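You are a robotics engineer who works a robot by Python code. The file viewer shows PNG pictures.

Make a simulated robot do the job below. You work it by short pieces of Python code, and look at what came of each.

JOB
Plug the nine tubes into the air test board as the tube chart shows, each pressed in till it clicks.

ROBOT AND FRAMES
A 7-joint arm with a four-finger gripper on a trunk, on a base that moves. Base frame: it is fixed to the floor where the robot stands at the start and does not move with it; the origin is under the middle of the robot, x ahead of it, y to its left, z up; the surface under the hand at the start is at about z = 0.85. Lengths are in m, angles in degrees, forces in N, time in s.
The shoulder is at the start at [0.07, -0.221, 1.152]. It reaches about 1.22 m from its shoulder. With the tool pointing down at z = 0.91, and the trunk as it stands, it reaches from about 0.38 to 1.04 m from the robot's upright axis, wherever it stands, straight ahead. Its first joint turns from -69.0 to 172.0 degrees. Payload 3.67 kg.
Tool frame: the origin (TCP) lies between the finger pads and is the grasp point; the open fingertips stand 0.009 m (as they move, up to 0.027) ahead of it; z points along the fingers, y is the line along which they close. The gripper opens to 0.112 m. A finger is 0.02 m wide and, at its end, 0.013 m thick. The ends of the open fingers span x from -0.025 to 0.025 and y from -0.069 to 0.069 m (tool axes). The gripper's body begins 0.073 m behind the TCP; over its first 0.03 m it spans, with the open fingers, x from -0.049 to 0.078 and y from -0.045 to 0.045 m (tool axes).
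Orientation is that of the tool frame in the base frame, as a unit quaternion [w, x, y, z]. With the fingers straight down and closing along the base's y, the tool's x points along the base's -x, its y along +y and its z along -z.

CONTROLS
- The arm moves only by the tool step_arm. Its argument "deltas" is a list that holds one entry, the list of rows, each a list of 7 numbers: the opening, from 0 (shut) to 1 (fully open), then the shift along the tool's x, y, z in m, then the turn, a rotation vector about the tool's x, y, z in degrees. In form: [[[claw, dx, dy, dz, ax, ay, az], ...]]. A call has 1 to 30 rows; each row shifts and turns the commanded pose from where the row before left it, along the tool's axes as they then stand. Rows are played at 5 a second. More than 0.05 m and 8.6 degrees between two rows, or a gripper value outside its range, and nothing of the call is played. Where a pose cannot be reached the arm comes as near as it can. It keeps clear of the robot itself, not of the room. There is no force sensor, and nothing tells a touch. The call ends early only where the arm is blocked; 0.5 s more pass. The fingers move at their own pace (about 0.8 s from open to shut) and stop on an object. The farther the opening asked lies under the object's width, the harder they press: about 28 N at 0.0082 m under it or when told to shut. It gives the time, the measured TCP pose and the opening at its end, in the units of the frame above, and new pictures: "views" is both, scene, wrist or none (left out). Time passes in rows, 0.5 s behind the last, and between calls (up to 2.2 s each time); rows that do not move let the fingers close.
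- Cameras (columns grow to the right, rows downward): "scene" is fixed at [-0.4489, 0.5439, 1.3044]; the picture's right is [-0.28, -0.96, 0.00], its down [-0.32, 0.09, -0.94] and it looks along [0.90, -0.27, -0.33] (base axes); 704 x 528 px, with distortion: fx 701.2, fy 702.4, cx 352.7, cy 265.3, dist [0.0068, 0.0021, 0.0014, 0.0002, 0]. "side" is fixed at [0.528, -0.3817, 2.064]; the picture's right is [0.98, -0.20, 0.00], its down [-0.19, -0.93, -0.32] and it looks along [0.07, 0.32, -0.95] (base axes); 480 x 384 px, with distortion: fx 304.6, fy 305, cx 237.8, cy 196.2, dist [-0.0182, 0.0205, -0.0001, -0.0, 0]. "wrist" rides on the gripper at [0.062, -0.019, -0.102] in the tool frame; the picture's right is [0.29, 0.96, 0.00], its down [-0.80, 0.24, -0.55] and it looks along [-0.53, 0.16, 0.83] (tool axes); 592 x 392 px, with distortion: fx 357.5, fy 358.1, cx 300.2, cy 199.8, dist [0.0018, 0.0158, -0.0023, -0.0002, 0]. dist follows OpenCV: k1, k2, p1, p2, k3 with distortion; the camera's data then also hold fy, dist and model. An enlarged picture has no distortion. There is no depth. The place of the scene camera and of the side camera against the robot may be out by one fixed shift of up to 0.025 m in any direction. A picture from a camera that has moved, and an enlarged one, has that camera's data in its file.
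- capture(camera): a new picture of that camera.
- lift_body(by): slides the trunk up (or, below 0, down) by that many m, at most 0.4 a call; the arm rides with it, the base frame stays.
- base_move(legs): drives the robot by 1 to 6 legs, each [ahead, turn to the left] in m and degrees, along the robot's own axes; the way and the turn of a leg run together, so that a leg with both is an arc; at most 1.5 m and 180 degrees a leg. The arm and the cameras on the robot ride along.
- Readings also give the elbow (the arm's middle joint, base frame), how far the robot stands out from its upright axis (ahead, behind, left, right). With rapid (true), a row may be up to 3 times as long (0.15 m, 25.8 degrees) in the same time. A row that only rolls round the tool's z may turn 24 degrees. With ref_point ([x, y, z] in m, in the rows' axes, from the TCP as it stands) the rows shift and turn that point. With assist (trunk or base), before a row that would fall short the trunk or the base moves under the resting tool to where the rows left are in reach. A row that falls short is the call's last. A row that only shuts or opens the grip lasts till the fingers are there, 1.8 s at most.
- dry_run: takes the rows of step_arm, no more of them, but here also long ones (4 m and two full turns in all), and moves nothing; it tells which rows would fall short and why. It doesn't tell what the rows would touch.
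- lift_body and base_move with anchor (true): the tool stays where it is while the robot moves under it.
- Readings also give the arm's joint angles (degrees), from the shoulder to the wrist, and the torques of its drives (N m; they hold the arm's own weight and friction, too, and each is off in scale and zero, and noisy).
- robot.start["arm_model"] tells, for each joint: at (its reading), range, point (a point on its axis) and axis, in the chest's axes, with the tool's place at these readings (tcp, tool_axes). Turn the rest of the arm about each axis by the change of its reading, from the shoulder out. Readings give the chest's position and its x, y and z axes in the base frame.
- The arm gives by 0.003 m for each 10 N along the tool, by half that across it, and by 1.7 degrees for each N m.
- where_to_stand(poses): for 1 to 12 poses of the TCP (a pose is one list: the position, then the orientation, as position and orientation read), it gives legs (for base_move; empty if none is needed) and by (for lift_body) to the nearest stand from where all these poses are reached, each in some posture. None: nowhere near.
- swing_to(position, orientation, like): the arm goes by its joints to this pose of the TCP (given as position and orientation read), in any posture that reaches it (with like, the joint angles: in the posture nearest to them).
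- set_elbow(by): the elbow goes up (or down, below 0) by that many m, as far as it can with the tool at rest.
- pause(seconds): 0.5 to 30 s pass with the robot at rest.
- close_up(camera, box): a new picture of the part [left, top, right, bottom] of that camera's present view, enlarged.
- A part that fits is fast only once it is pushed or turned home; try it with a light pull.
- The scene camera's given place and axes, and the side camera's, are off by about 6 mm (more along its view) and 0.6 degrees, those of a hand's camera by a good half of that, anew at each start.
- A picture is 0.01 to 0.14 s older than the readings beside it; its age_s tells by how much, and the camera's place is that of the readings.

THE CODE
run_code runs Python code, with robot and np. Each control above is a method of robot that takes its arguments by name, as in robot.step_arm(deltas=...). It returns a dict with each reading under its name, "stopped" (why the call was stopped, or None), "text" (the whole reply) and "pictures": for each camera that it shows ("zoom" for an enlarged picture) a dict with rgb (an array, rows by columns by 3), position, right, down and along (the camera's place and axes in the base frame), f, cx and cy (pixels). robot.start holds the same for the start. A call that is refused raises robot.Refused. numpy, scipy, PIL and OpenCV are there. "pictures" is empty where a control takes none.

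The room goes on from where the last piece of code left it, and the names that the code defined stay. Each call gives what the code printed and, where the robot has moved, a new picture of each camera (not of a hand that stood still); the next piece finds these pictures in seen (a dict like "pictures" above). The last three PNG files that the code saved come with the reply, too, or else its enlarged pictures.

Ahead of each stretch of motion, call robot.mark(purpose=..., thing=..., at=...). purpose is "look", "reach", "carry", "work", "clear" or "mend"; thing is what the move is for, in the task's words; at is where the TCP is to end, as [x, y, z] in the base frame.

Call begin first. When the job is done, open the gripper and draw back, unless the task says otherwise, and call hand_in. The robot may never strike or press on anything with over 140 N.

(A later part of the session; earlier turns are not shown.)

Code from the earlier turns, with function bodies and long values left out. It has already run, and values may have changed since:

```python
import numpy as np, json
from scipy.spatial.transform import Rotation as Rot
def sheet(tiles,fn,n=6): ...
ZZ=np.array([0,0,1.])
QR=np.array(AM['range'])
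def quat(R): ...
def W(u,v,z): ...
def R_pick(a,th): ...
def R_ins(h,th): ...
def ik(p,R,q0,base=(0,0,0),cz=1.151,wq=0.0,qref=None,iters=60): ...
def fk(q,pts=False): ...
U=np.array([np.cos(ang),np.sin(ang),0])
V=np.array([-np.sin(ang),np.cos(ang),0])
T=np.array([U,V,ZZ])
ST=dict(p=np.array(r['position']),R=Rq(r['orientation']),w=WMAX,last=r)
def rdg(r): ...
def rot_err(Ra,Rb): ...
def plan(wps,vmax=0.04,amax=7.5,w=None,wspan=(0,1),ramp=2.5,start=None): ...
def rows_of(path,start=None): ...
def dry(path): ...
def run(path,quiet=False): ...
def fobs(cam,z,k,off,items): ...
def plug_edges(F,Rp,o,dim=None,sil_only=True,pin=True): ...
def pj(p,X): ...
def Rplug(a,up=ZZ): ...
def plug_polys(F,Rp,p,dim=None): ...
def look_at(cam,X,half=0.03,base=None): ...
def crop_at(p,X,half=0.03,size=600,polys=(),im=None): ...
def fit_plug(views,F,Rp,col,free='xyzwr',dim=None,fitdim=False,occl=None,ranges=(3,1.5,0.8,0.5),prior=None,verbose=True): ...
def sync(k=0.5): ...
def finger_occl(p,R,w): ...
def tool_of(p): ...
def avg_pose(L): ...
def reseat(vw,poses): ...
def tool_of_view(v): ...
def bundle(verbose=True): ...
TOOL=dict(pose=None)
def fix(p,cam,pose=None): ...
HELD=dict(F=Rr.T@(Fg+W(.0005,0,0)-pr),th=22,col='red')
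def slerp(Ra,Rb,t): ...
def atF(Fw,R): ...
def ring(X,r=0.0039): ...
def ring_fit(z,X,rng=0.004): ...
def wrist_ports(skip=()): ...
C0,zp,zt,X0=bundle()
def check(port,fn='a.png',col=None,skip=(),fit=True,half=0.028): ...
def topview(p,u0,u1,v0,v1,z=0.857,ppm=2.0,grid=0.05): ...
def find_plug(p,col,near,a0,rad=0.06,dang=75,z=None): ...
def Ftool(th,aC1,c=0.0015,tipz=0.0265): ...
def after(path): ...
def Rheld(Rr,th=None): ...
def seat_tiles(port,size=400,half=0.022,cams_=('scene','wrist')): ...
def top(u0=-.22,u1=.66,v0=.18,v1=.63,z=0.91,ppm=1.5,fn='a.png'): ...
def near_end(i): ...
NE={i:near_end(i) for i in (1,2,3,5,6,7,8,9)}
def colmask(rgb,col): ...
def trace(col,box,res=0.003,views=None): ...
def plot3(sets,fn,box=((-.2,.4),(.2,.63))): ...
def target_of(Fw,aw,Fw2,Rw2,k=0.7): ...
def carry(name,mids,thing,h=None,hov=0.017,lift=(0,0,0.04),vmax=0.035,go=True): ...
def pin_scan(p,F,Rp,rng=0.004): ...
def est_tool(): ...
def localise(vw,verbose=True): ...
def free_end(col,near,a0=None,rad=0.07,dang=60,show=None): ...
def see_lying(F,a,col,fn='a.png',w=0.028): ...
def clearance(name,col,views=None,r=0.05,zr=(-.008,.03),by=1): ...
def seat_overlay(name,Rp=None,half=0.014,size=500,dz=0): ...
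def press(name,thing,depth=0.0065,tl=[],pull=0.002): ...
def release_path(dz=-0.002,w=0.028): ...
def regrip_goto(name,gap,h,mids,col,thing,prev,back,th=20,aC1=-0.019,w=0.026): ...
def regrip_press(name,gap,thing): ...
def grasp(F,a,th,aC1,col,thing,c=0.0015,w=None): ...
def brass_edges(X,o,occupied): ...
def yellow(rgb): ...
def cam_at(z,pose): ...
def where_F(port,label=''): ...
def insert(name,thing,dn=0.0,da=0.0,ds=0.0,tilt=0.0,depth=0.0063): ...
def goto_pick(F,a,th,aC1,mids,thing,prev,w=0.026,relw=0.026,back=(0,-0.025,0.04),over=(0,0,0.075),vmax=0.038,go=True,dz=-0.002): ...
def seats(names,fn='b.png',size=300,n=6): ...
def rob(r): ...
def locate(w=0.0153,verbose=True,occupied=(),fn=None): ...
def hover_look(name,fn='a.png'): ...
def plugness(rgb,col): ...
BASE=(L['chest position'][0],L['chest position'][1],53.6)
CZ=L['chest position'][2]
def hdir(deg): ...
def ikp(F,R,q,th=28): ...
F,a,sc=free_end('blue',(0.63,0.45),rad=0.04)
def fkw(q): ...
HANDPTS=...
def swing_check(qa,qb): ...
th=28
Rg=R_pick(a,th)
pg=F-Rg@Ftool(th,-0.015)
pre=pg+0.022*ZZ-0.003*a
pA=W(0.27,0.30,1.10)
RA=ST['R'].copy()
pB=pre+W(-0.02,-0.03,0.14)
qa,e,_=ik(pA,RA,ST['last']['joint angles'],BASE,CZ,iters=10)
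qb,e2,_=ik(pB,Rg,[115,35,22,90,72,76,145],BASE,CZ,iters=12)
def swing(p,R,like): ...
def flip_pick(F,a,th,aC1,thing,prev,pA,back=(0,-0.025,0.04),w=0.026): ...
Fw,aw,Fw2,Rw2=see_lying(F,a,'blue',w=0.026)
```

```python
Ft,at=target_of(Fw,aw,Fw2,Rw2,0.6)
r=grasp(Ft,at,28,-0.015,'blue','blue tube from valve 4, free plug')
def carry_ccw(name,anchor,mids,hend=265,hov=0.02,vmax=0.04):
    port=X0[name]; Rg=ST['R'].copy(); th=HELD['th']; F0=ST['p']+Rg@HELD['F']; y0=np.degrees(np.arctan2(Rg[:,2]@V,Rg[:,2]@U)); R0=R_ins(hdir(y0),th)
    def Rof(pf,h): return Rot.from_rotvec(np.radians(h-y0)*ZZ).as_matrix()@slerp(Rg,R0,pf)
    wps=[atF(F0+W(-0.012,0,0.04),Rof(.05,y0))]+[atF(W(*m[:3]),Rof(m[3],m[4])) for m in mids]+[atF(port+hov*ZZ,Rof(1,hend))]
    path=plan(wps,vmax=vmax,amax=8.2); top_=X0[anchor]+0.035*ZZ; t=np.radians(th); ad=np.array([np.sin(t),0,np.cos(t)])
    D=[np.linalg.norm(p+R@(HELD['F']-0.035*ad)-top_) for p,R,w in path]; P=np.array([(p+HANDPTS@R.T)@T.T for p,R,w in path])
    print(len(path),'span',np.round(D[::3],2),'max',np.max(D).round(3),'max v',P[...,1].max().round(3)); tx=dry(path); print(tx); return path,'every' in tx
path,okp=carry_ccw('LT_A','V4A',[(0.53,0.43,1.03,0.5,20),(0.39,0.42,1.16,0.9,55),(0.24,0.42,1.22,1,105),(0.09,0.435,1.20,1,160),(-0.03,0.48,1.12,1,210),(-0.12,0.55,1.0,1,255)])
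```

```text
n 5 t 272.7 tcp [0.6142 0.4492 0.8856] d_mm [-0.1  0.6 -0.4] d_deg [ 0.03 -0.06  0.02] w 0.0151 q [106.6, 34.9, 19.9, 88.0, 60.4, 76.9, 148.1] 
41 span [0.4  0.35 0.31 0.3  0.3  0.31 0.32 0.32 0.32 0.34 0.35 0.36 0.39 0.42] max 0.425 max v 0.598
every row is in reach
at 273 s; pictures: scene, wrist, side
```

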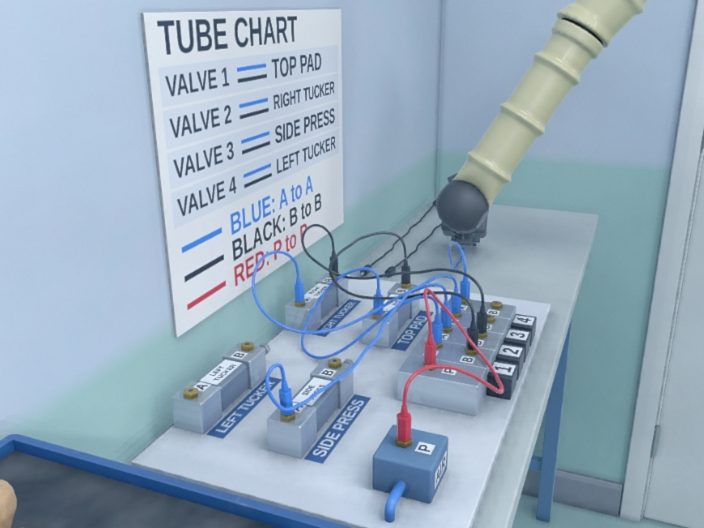

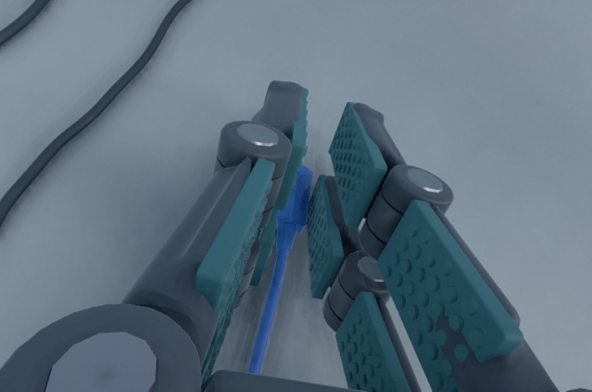

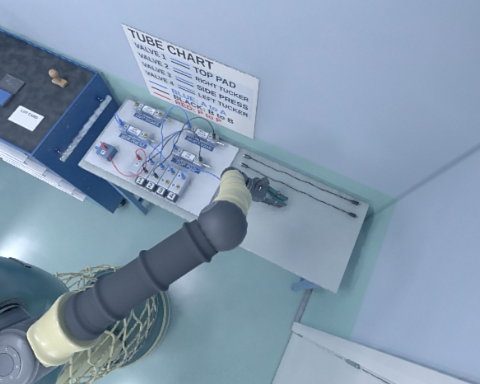

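```python
import inspect
from PIL import Image
for c in ['scene','side','wrist']:
    r=robot.capture(camera=c); Image.fromarray(r['pictures'][c]['rgb']).save(c+'.png')
```

```text
at 273 s; pictures: scene.png, side.png, wrist.png
```

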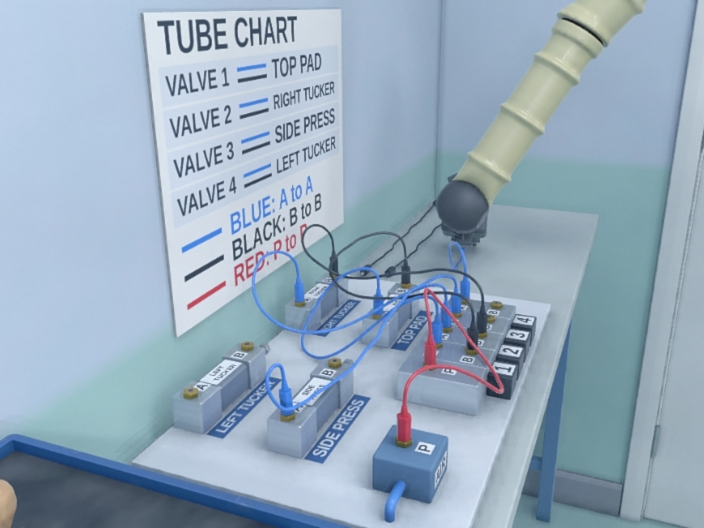

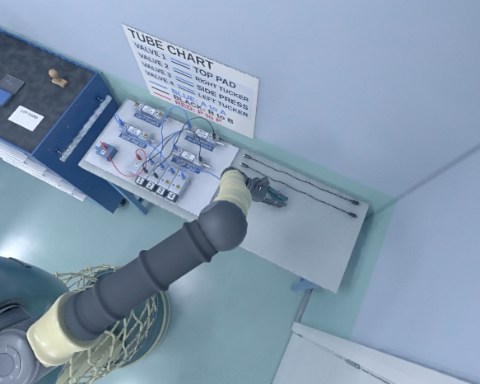

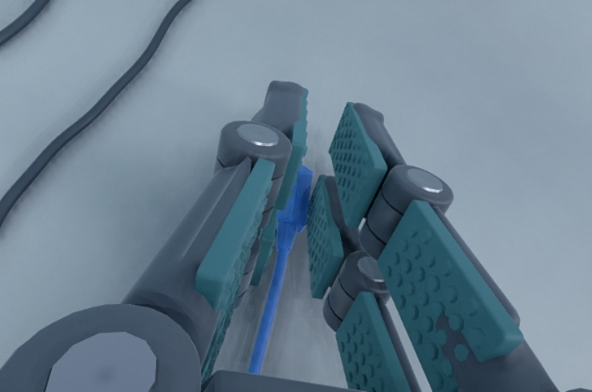

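```python
pathLTA=path
robot.mark(purpose='carry',thing='blue tube, to LEFT TUCKER A',at=list(path[-1][0]))
run(path[:30])
```

```text
n 30 t 279.2 tcp [-0.0122  0.4544  1.1867] d_mm [0.2 0.7 0.1] d_deg [ 0.44 -0.   -0.01] w 0.0151 q [117.9, 7.2, 59.3, 80.7, 106.4, 93.7, -35.5]
at 279 s; pictures: scene, wrist, side
```

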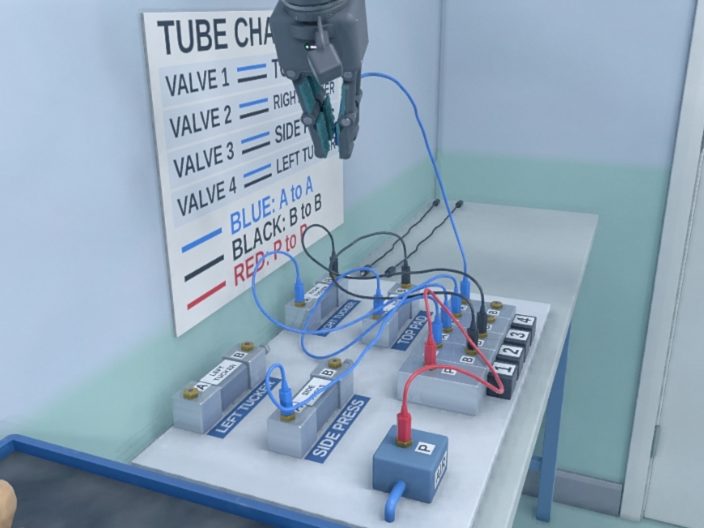

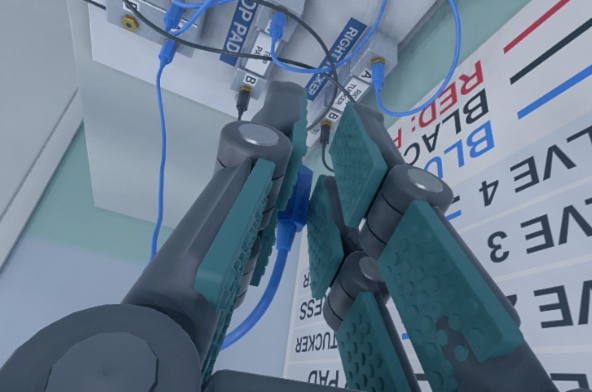

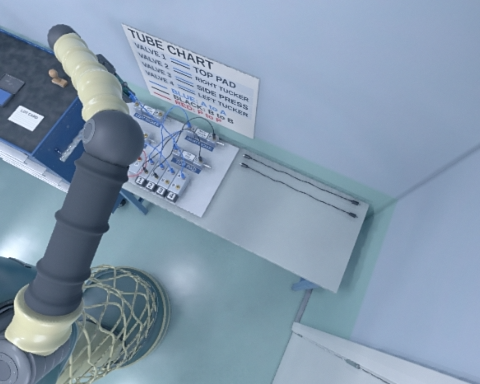

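```python
run(pathLTA[30:38])
```

```text
n 8 t 282.3 tcp [-0.1272  0.5232  1.0255] d_mm [ 0.4  1.2 -0.9] d_deg [ 0.03 -0.03 -0.11] w 0.0151 q [106.2, 3.2, 58.1, 79.7, 82.5, 64.2, -82.9]
at 282 s; pictures: scene, wrist, side
```

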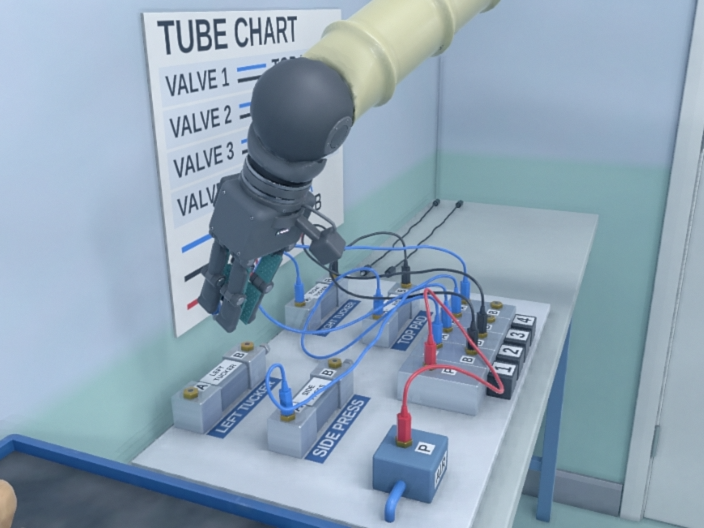

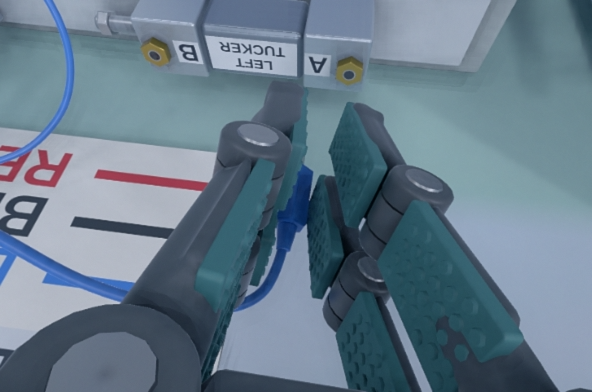

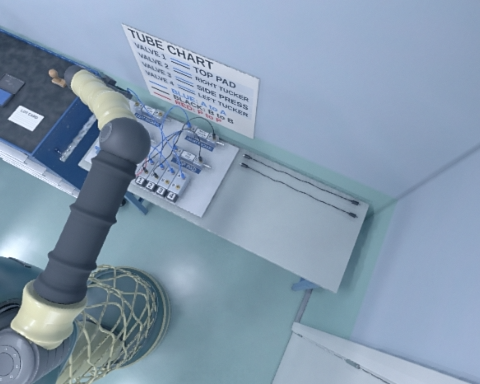

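```python
run(plan([(pathLTA[-1][0],pathLTA[-1][1])],vmax=0.03,ramp=1.5))
dn=hover_look('LT_A')
```

```text
n 4 t 284.6 tcp [-0.1416  0.5493  0.9544] d_mm [ 0.4  0.8 -0.3] d_deg [-0.11 -0.16 -0.12] w 0.0151 q [100.4, 1.7, 56.2, 74.1, 79.1, 56.6, -92.2] 
holes ['LT_B'] outlines {'LT_A': 11} shift [-0.1  0.2 -0.5] sd [0.27 0.38 0.37]
hand says F-port mm [-0.1  0.5 19.5]
pin scan dn mm -0.74
at 285 s; pictures: scene, wrist, side, a.png
```

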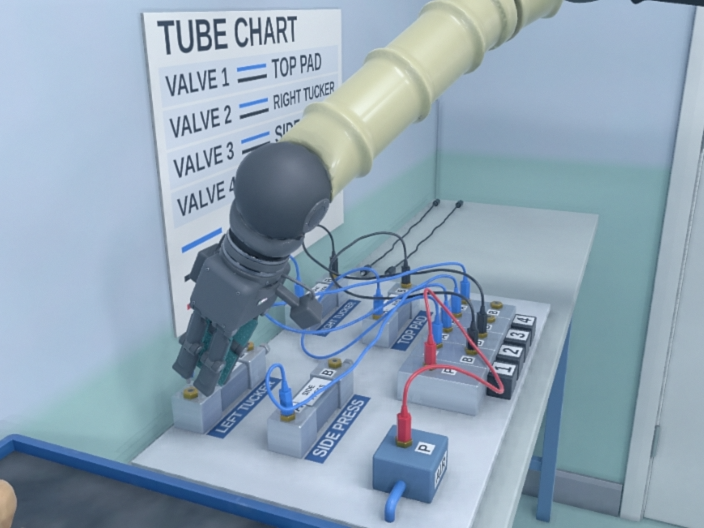

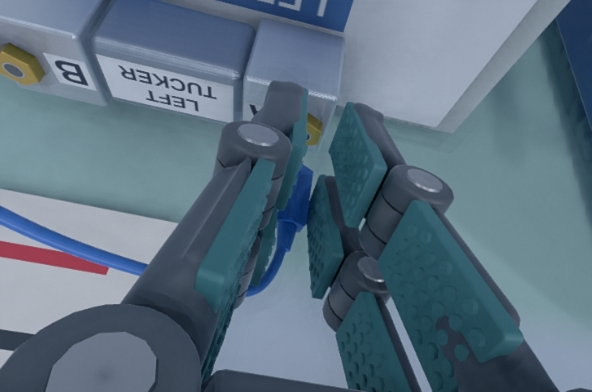

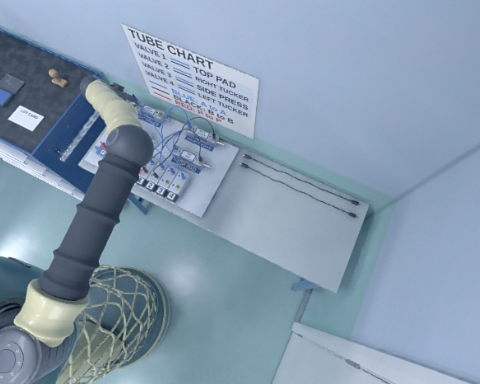

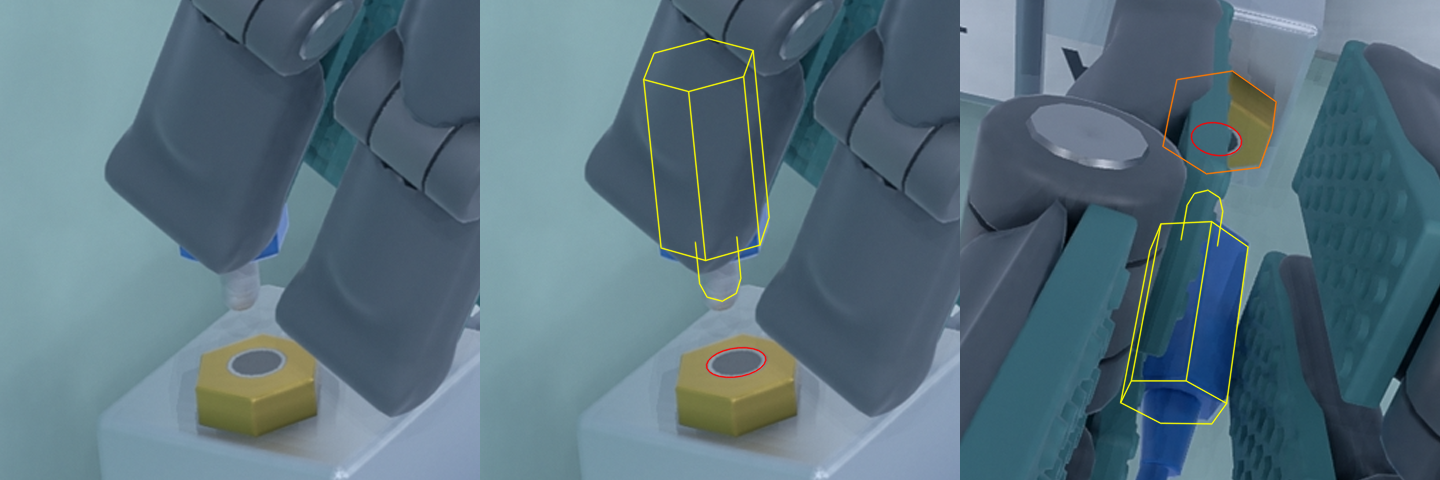

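```python
ok=insert('LT_A','blue tube in LEFT TUCKER A',dn=-0.0006,da=0.0010,depth=0.0065)
```

```text
entered? F-port mm [-0.3  0.3  6.7] marks 2 torque1 51.37
pressed F-port mm [-0.3  0.2  0.1] marks 1 torque1 47.03
pulled F-port mm [-0.2 -0.1 -0. ] marks 1 torque1 60.67
HOLDS
at 287 s; pictures: scene, wrist, side, a.png
```

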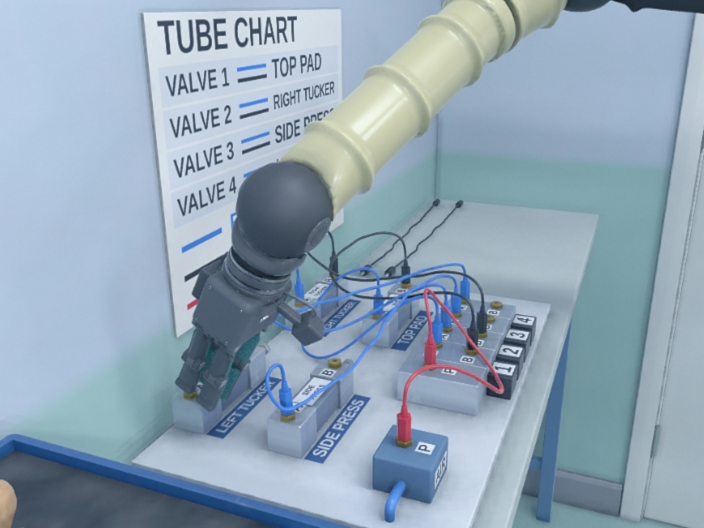

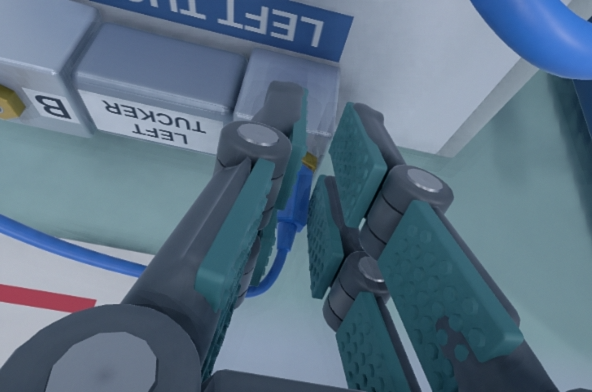

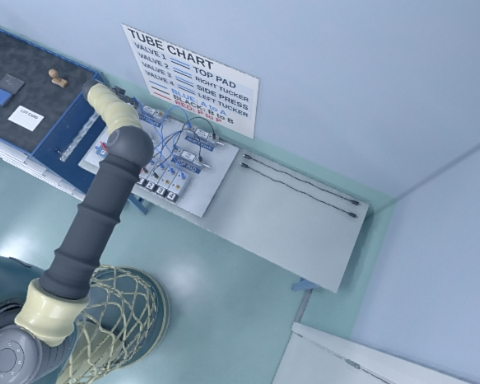

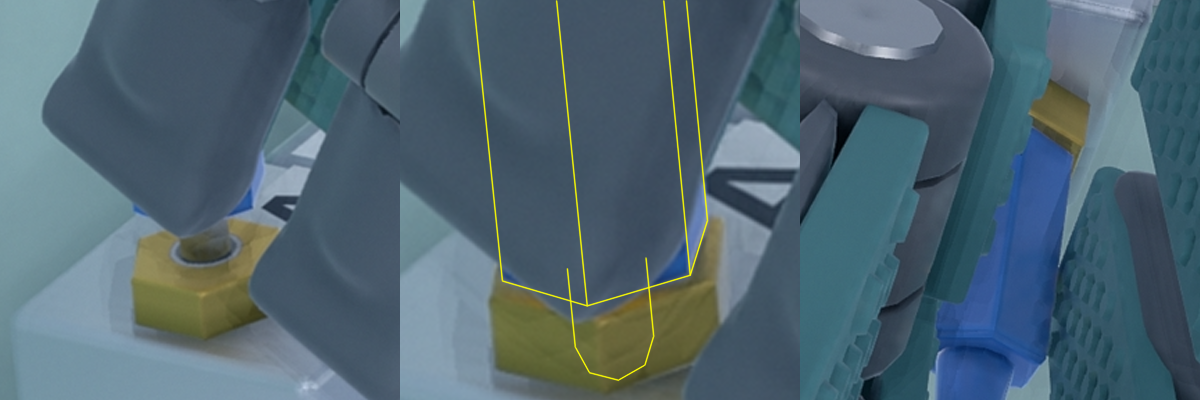

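```python
F,a=NE[8]
print(T@F,T@a)
Rg=R_pick(a,20); pg=F-Rg@Ftool(20,-0.016)
qc=np.array(ST['last']['joint angles'])
def sols(p,R,n=40,seed=0):
    rng=np.random.default_rng(seed); out=[]
    for i in range(n):
        q0=QR[:,0]+rng.random(7)*(QR[:,1]-QR[:,0])
        q,e,el=ik(p,R,q0,BASE,CZ,iters=40)
        if e<0.002: out.append(np.r_[q,T@el])
    return np.array(out)
S=sols(pg,Rg,60)
np.set_printoptions(linewidth=160,suppress=True)
S=S[np.argsort(S[:,4])]
print(np.round(S,2)[S[:,9]>1.1])
ok=goto_pick(F,a,20,-0.016,[(-0.10,0.44,1.10,0.12),(0.1,0.42,1.14,0.45),(0.33,0.47,1.09,0.8)],'x','y',go=False)
```

```text
[0.4033 0.5389 0.8567] [-1.      0.0082  0.    ]
[[  89.4    29.98    8.15   41.99 -128.94   90.94 -135.92    0.5     0.18    1.25]
 [  89.63   27.76    1.95   41.99 -122.96   92.89 -137.34    0.49    0.19    1.26]
 [  89.64   27.34    0.82   41.99 -121.86   93.27 -137.58    0.48    0.19    1.26]
 [  89.64   27.32    0.77   41.99 -121.81   93.29 -137.59    0.48    0.19    1.26]
 [  89.63   26.33   -1.93   41.99 -119.18   94.21 -138.14    0.48    0.2     1.26]
 [  68.1    45.4    87.81   41.98  -15.93  -83.41   67.53    0.59    0.1     1.15]
 [  69.27   45.34   84.72   41.98  -13.6   -83.19   66.66    0.59    0.1     1.15]
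 [  70.86   45.2    80.53   41.98  -10.42  -82.93   65.46    0.59    0.1     1.16]
 [  74.31   44.58   71.19   41.98   -3.26  -82.61   62.73    0.59    0.11    1.18]
 [  80.65   42.11   52.55   41.98   11.58  -83.02   57.05    0.57    0.13    1.21]
 [  80.78   42.04   52.13   41.98   11.92  -83.05   56.92    0.57    0.13    1.21]
 [  83.35   40.28   43.31   41.98   19.29  -83.81   54.18    0.56    0.14    1.22]
 [  83.91   39.81   41.2    41.98   21.08  -84.04   53.53    0.56    0.14    1.22]
 [  85.09   38.67   36.47   41.98   25.16  -84.66   52.07    0.55    0.15    1.23]
 [  85.33   38.41   35.44   41.98   26.06  -84.81   51.76    0.55    0.15    1.23]
 [  86.03   37.59   32.31   41.98   28.81  -85.31   50.8     0.55    0.15    1.23]
 [  86.24   37.32   31.33   41.98   29.68  -85.47   50.51    0.55    0.15    1.24]
 [  88.34   33.71   19.19   41.98   40.68  -87.96   46.97    0.52    0.17    1.25]
 [  88.45   33.43   18.33   41.98   41.48  -88.17   46.73    0.52    0.17    1.25]
 [  89.37   30.17    8.69   41.98   50.56  -90.78   44.22    0.5     0.18    1.25]
 [  89.58   28.57    4.21   41.98   54.86  -92.16   43.16    0.49    0.19    1.26]
 [  89.45   24.34   -7.31   41.98   66.13  -96.14   40.9     0.46    0.2     1.25]]
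27 every row is in reach
at 287 s; pictures: scene, wrist, side
```

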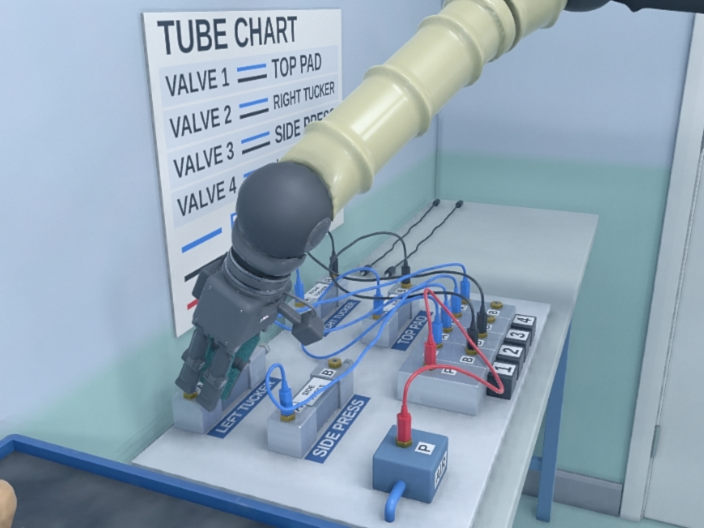

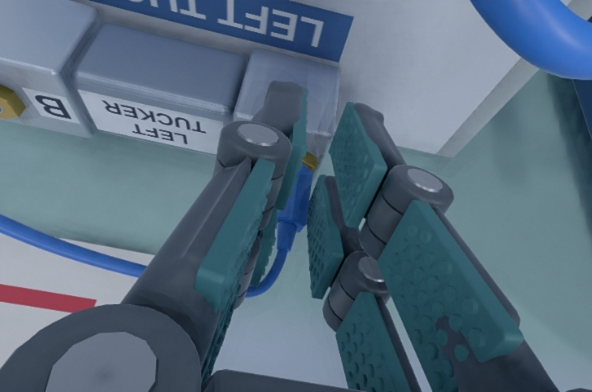

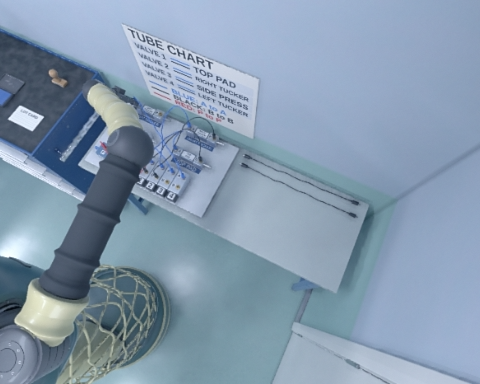

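```python
def mk_goto(F,a,th,aC1,mids,w=0.026,relw=0.026,back=(0,-0.025,0.04),over=(0,0,0.075),vmax=0.038,dz=-0.002):
    Rg=R_pick(a,th); pg=F-Rg@Ftool(th,aC1); pre=pg+0.022*ZZ-0.003*a
    rel=release_path(dz,w=relw); p1,R1,_=after(rel)
    wps=[(p1+W(*back),R1)]+[(W(*m[:3]),slerp(R1,Rg,m[3])) for m in mids]+[(pre+W(*over),slerp(R1,Rg,0.97)),(pre,Rg)]
    return rel,plan(wps,vmax=vmax,start=after(rel),w=w),pg
def simq(path,q0=None,every=2):
    q=np.array(ST['last']['joint angles'] if q0 is None else q0,float); Q=[]
    for i,(p,R,w) in enumerate(path):
        q,e,el=ik(p,R,q,BASE,CZ,iters=8); Q.append(np.r_[q,e*1e3])
        if i%every==0 or i==len(path)-1: print(i,np.round(T@p,2),np.round(q),round(e*1e3,1))
    return np.array(Q)
rel,path,pg=mk_goto(F,a,20,-0.016,[(-0.10,0.44,1.10,0.12),(0.1,0.42,1.14,0.45),(0.33,0.47,1.09,0.8)])
Q=simq(path,every=1)
r=robot.dry_run(deltas=[rows_of(rel+path)]); print(r)
```

```text
0 [-0.14  0.54  0.94] [100.   1.  56.  75.  78.  56. -91.] 0.0
1 [-0.14  0.53  0.97] [102.   2.  56.  78.  79.  57. -90.] 0.0
2 [-0.14  0.51  1.  ] [104.   4.  58.  82.  81.  59. -88.] 0.0
3 [-0.13  0.49  1.03] [107.   6.  60.  86.  83.  60. -86.] 0.0
4 [-0.13  0.47  1.06] [109.   9.  61.  89.  85.  61. -85.] 0.0
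5 [-0.11  0.45  1.08] [111.  12.  63.  93.  88.  62. -84.] 0.0
6 [-0.09  0.44  1.1 ] [111.  16.  65.  95.  92.  62. -83.] 0.0
7 [-0.07  0.43  1.12] [111.  20.  67.  97.  96.  61. -83.] 0.0
8 [-0.03  0.43  1.12] [110.  25.  68.  98. 100.  61. -83.] 0.0
9 [0.01 0.42 1.13] [110.  30.  69. 100. 104.  60. -84.] 0.0
10 [0.04 0.42 1.14] [109.  35.  70. 101. 108.  60. -85.] 0.0
11 [0.08 0.42 1.14] [108.  40.  72. 101. 112.  60. -86.] 0.0
12 [0.12 0.42 1.14] [106.  45.  73. 100. 117.  60. -88.] 0.0
13 [0.15 0.42 1.14] [104.  48.  74.  99. 121.  61. -90.] 0.0
14 [0.19 0.43 1.13] [102.  52.  75.  97. 126.  62. -93.] 0.0
15 [0.22 0.44 1.12] [100.  54.  76.  94. 131.  63. -95.] 0.0
16 [0.26 0.45 1.12] [ 98.  56.  77.  91. 135.  64. -97.] 0.0
17 [0.29 0.46 1.1 ] [ 95.  58.  78.  87. 141.  66. -99.] 0.0
18 [0.33 0.47 1.09] [  92.   58.   79.   83.  146.   68. -101.] 0.0
19 [0.36 0.48 1.08] [  90.   58.   80.   77.  150.   70. -103.] 0.0
20 [0.38 0.5  1.06] [  87.   57.   80.   71.  154.   73. -105.] 0.0
21 [0.41 0.52 1.04] [  84.   55.   81.   64.  157.   76. -107.] 0.0
22 [0.43 0.53 1.01] [  81.   53.   81.   57.  160.   79. -108.] 0.0
23 [0.44 0.54 0.98] [  77.   51.   82.   52.  164.   81. -109.] 0.3
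24 [0.44 0.54 0.94] [  73.   49.   85.   48.  164.   82. -110.] 1.6
25 [0.44 0.54 0.92] [  71.   48.   87.   46.  164.   83. -111.] 0.9
26 [0.44 0.54 0.91] [  70.   47.   87.   44.  164.   83. -111.] 0.4
{'stopped': None, 'text': 'every row is in reach', 'every row is in reach': '', 'pictures': {}}
at 287 s; pictures: scene, wrist, side
```

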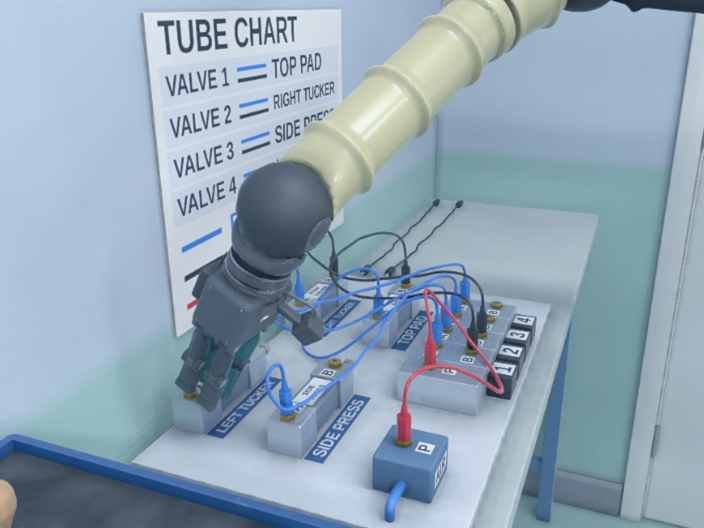

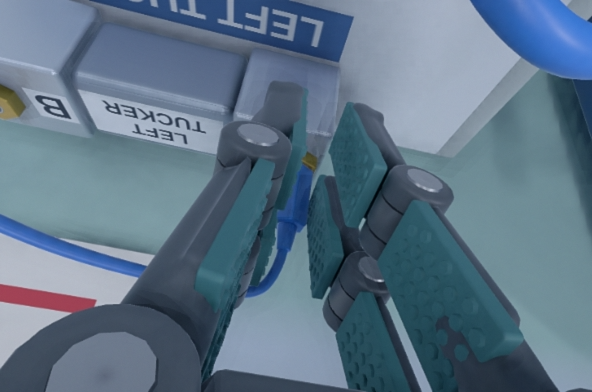

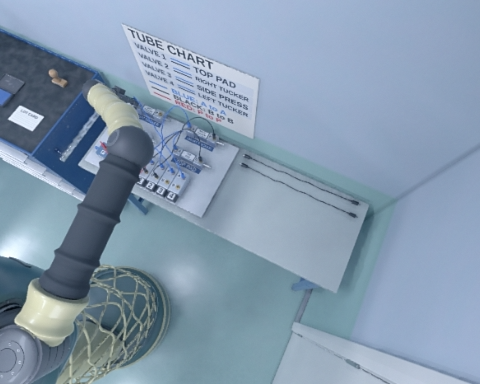

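```python
def mk_carry(name,mids,start,Fh,th,h=None,hov=0.017,lift=(0,0,0.04),vmax=0.03):
    port=X0[name]; Rg=start[1]; Ri=R_ins(-V if h is None else h,th); F0=start[0]+Rg@Fh; at=lambda Fw,R:(Fw-R@Fh,R)
    wps=[at(F0+W(*lift),slerp(Rg,Ri,0.04))]+[at(W(*m[:3]),slerp(Rg,Ri,m[3])) for m in mids]+[at(port+hov*ZZ,Ri)]
    return plan(wps,vmax=vmax,amax=7,start=start)
Fh=Ftool(20,-0.016)
gp=[(pg-0.003*ZZ,Rg,0.0)]
cp=mk_carry('V3B',[(0.36,0.41,0.95,0.4),(0.295,0.32,0.942,0.88),(0.228,0.298,0.932,1.0)],(pg,Rg,0.0),Fh,20)
full=path[1::2]+[path[-1]]+gp+cp[1::2]+[cp[-1]]
print(len(full)); print(robot.dry_run(deltas=[rows_of(full[:30])])['text'])
Q2=simq(gp+cp,Q[-1,:7],every=2)
```

```text
27
every row is in reach
0 [0.44 0.54 0.88] [  68.   45.   88.   42.  164.   84. -113.] 0.2
2 [0.44 0.54 0.91] [  71.   47.   87.   45.  162.   83. -112.] 0.0
4 [0.43 0.52 0.95] [  76.   51.   85.   55.  154.   80. -115.] 0.0
6 [0.41 0.48 0.97] [  81.   57.   83.   70.  145.   75. -116.] 0.0
8 [0.39 0.42 0.99] [  85.   62.   80.   84.  135.   70. -115.] 0.0
10 [0.37 0.39 0.99] [  88.   64.   78.   94.  123.   67. -115.] 0.0
12 [0.35 0.36 0.99] [  91.   66.   77.  102.  111.   65. -114.] 0.0
14 [0.34 0.34 0.98] [  93.   66.   75.  110.   99.   64. -113.] 0.0
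16 [0.32 0.31 0.98] [  95.   66.   72.  118.   85.   65. -110.] 0.0
18 [0.28 0.29 0.98] [  95.   64.   70.  125.   71.   67. -105.] 0.0
20 [0.23 0.27 0.96] [ 94.  57.  68. 130.  60.  71. -98.] 0.0
22 [0.18 0.28 0.96] [ 93.  51.  69. 128.  59.  72. -94.] 0.0
23 [0.17 0.29 0.96] [ 93.  50.  69. 127.  60.  72. -94.] 0.0
at 287 s; pictures: scene, wrist, side
```

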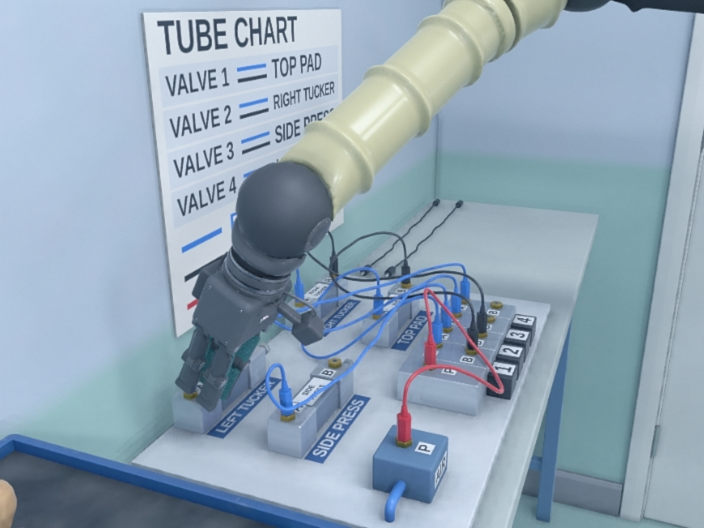

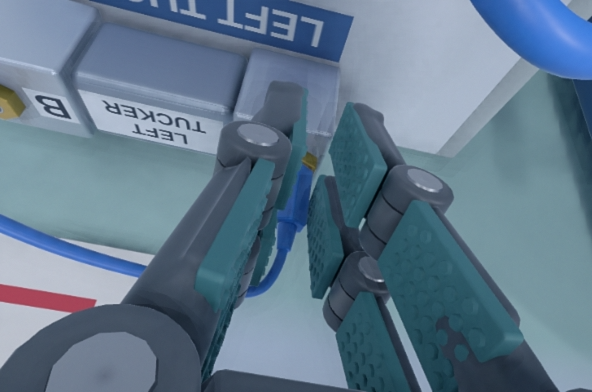

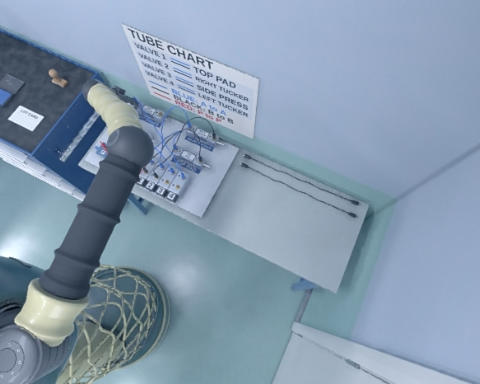

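```python
F1,a1,sc=free_end('black',(0.403,0.539),a0=-U,rad=0.015,dang=20)
P=np.array([(p+HANDPTS@R.T)@T.T for p,R,w in path]); print('max v',P[...,1].max())
assert np.linalg.norm(F1-F)<0.004 and P[...,1].max()<0.612
ok=goto_pick(F,a,20,-0.016,[(-0.10,0.44,1.10,0.12),(0.1,0.42,1.14,0.45),(0.33,0.47,1.09,0.8)],'black tube, for VALVE 3 B','blue tube in LEFT TUCKER A')
Fw,aw,Fw2,Rw2=see_lying(F,a,'black',w=0.026)
seats(['LT_A','V4A'])
```

```text
free end [0.4032 0.5389 0.8567] yaw 179.7 score 0.59 65
max v 0.5873167190590334
27 every row is in reach
n 27 t 294.0 tcp [0.4392 0.5367 0.9057] d_mm [ 0.6 -1.9 -0.1] d_deg [ 0.32 -0.19 -0.18] w 0.0261 q [60.1, 46.5, 111.2, 45.4, 146.8, 85.3, -104.5] 
edges [38] median mm 0.08 inl 0.87
plug [0.4037 0.5399 0.8567] yaw 179.1 shift mm [0.3 1.  0. ] | free fit [0.4005 0.5405 0.8524] [-0.9972 -0.0118 -0.0732]
at 294 s; pictures: scene, wrist, side, a.png, b.png
```

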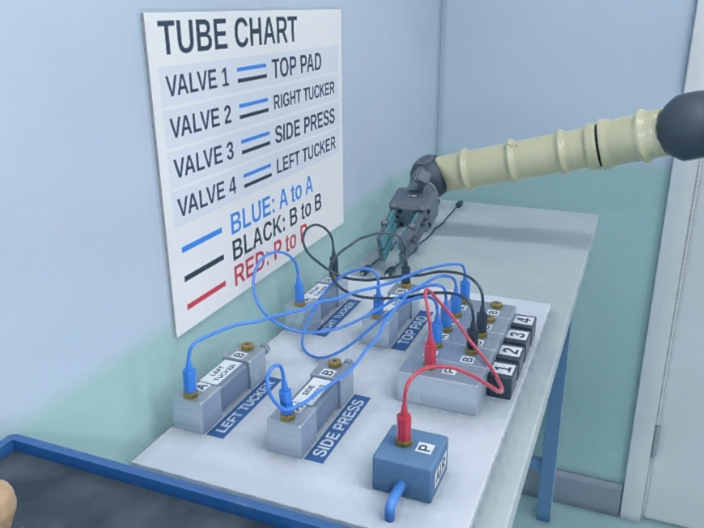

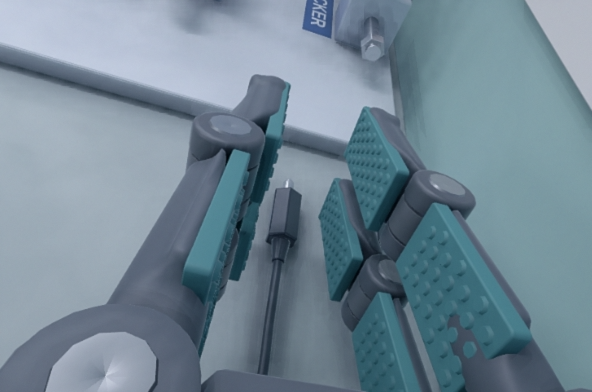

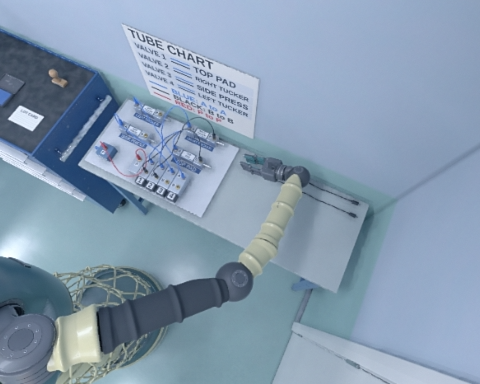

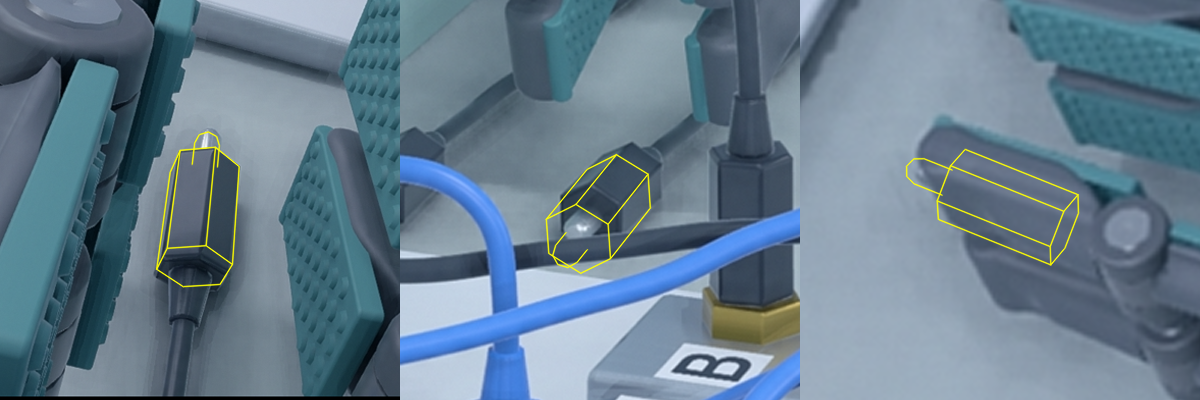

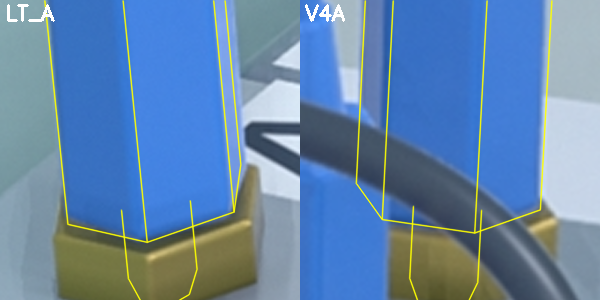

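```python
vw_=look_at('wrist',Fw-0.012*aw,0.03)
sheet([crop_at(vw_,Fw-0.012*aw,0.028,560),crop_at(vw_,Fw-0.012*aw,0.028,560,polys=plug_polys(Fw,Rplug(aw),vw_))],'a.png',2)
print(T@TOOL['pose'][0],T@ST['p'])
```

```text
[0.439  0.5382 0.9056] [0.4387 0.5386 0.9058]
at 294 s; pictures: a.png
```

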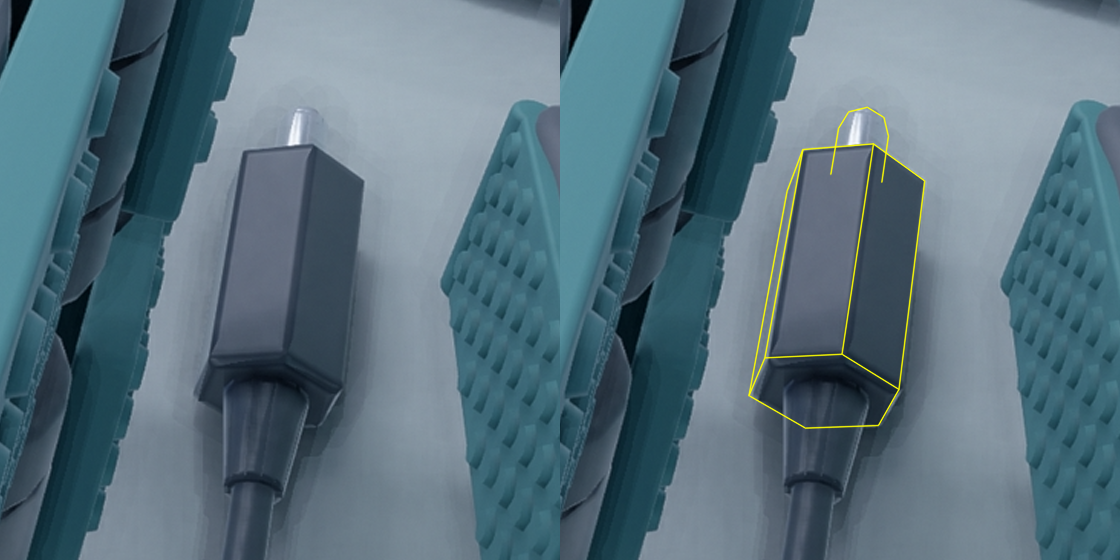

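```python
Ft,at=target_of(Fw,aw,Fw2,Rw2,0.2)
grasp(Ft,at,20,-0.016,'black','black tube, for VALVE 3 B',w=0.022)
ok=carry('V3B',[(0.36,0.41,0.95,0.4),(0.295,0.32,0.942,0.88),(0.228,0.298,0.932,1.0)],'black tube, to VALVE 3 B',vmax=0.03)
if ok: dn=hover_look('V3B')
```

```text
n 5 t 295.6 tcp [0.4364 0.5396 0.8837] d_mm [ 1.4 -0.4  0.4] d_deg [ 0.18  0.17 -0.21] w 0.0152 q [59.2, 44.9, 111.2, 42.8, 146.9, 85.4, -106.1] 
23 every row is in reach
n 23 t 300.7 tcp [0.1742 0.2855 0.9586] d_mm [-0.8 -0.3  1.2] d_deg [-0.02  0.1  -0.32] w 0.0152 q [73.5, 51.8, 92.5, 127.5, 56.0, 83.9, -100.6] 
holes ['V4B'] outlines {'V1B': 14, 'VP': 9} shift [-1.1 -0.6  0.4] sd [0.27 0.33 0.32]
hand says F-port mm [-1.4 -0.9 17.6]
pin scan dn mm -0.0
at 301 s; pictures: scene, wrist, side, a.png
```

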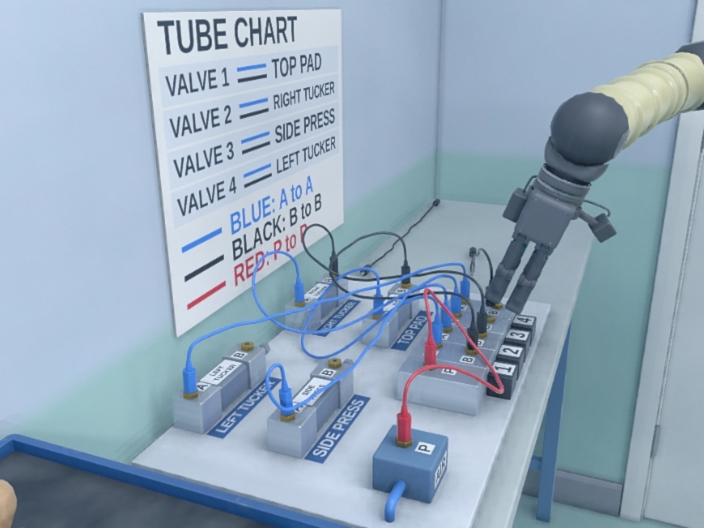

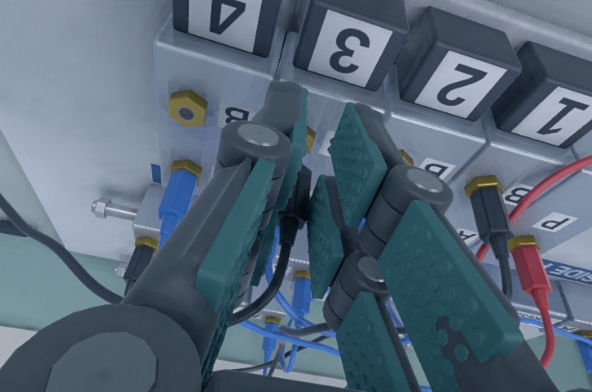

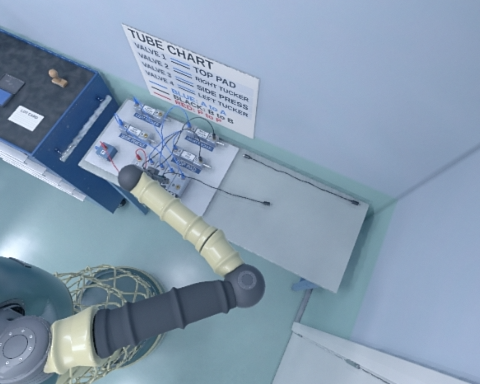

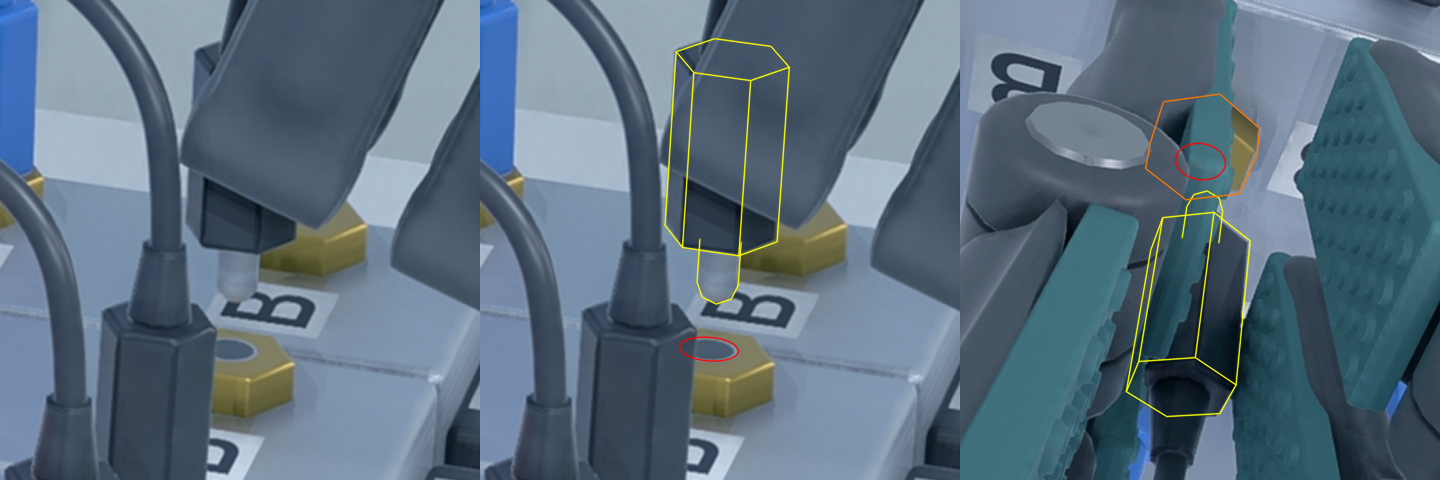

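```python
ok=insert('V3B','black tube in VALVE 3 B',dn=0.0,da=-0.0002,depth=0.0065)
if ok: F,a,sc=free_end('black',(0.595,0.44),rad=0.05,show='b.png')
```

```text
entered? F-port mm [-0.2 -0.7  5.8] marks 3 torque1 33.01
pressed F-port mm [-0.1 -0.4  0.3] marks 3 torque1 27.94
pulled F-port mm [-0.1 -0.4  0.4] marks 3 torque1 39.02
HOLDS
free end [0.5871 0.4284 0.8567] yaw 13.9 score 0.82 68
at 303 s; pictures: scene, wrist, side, a.png, b.png
```

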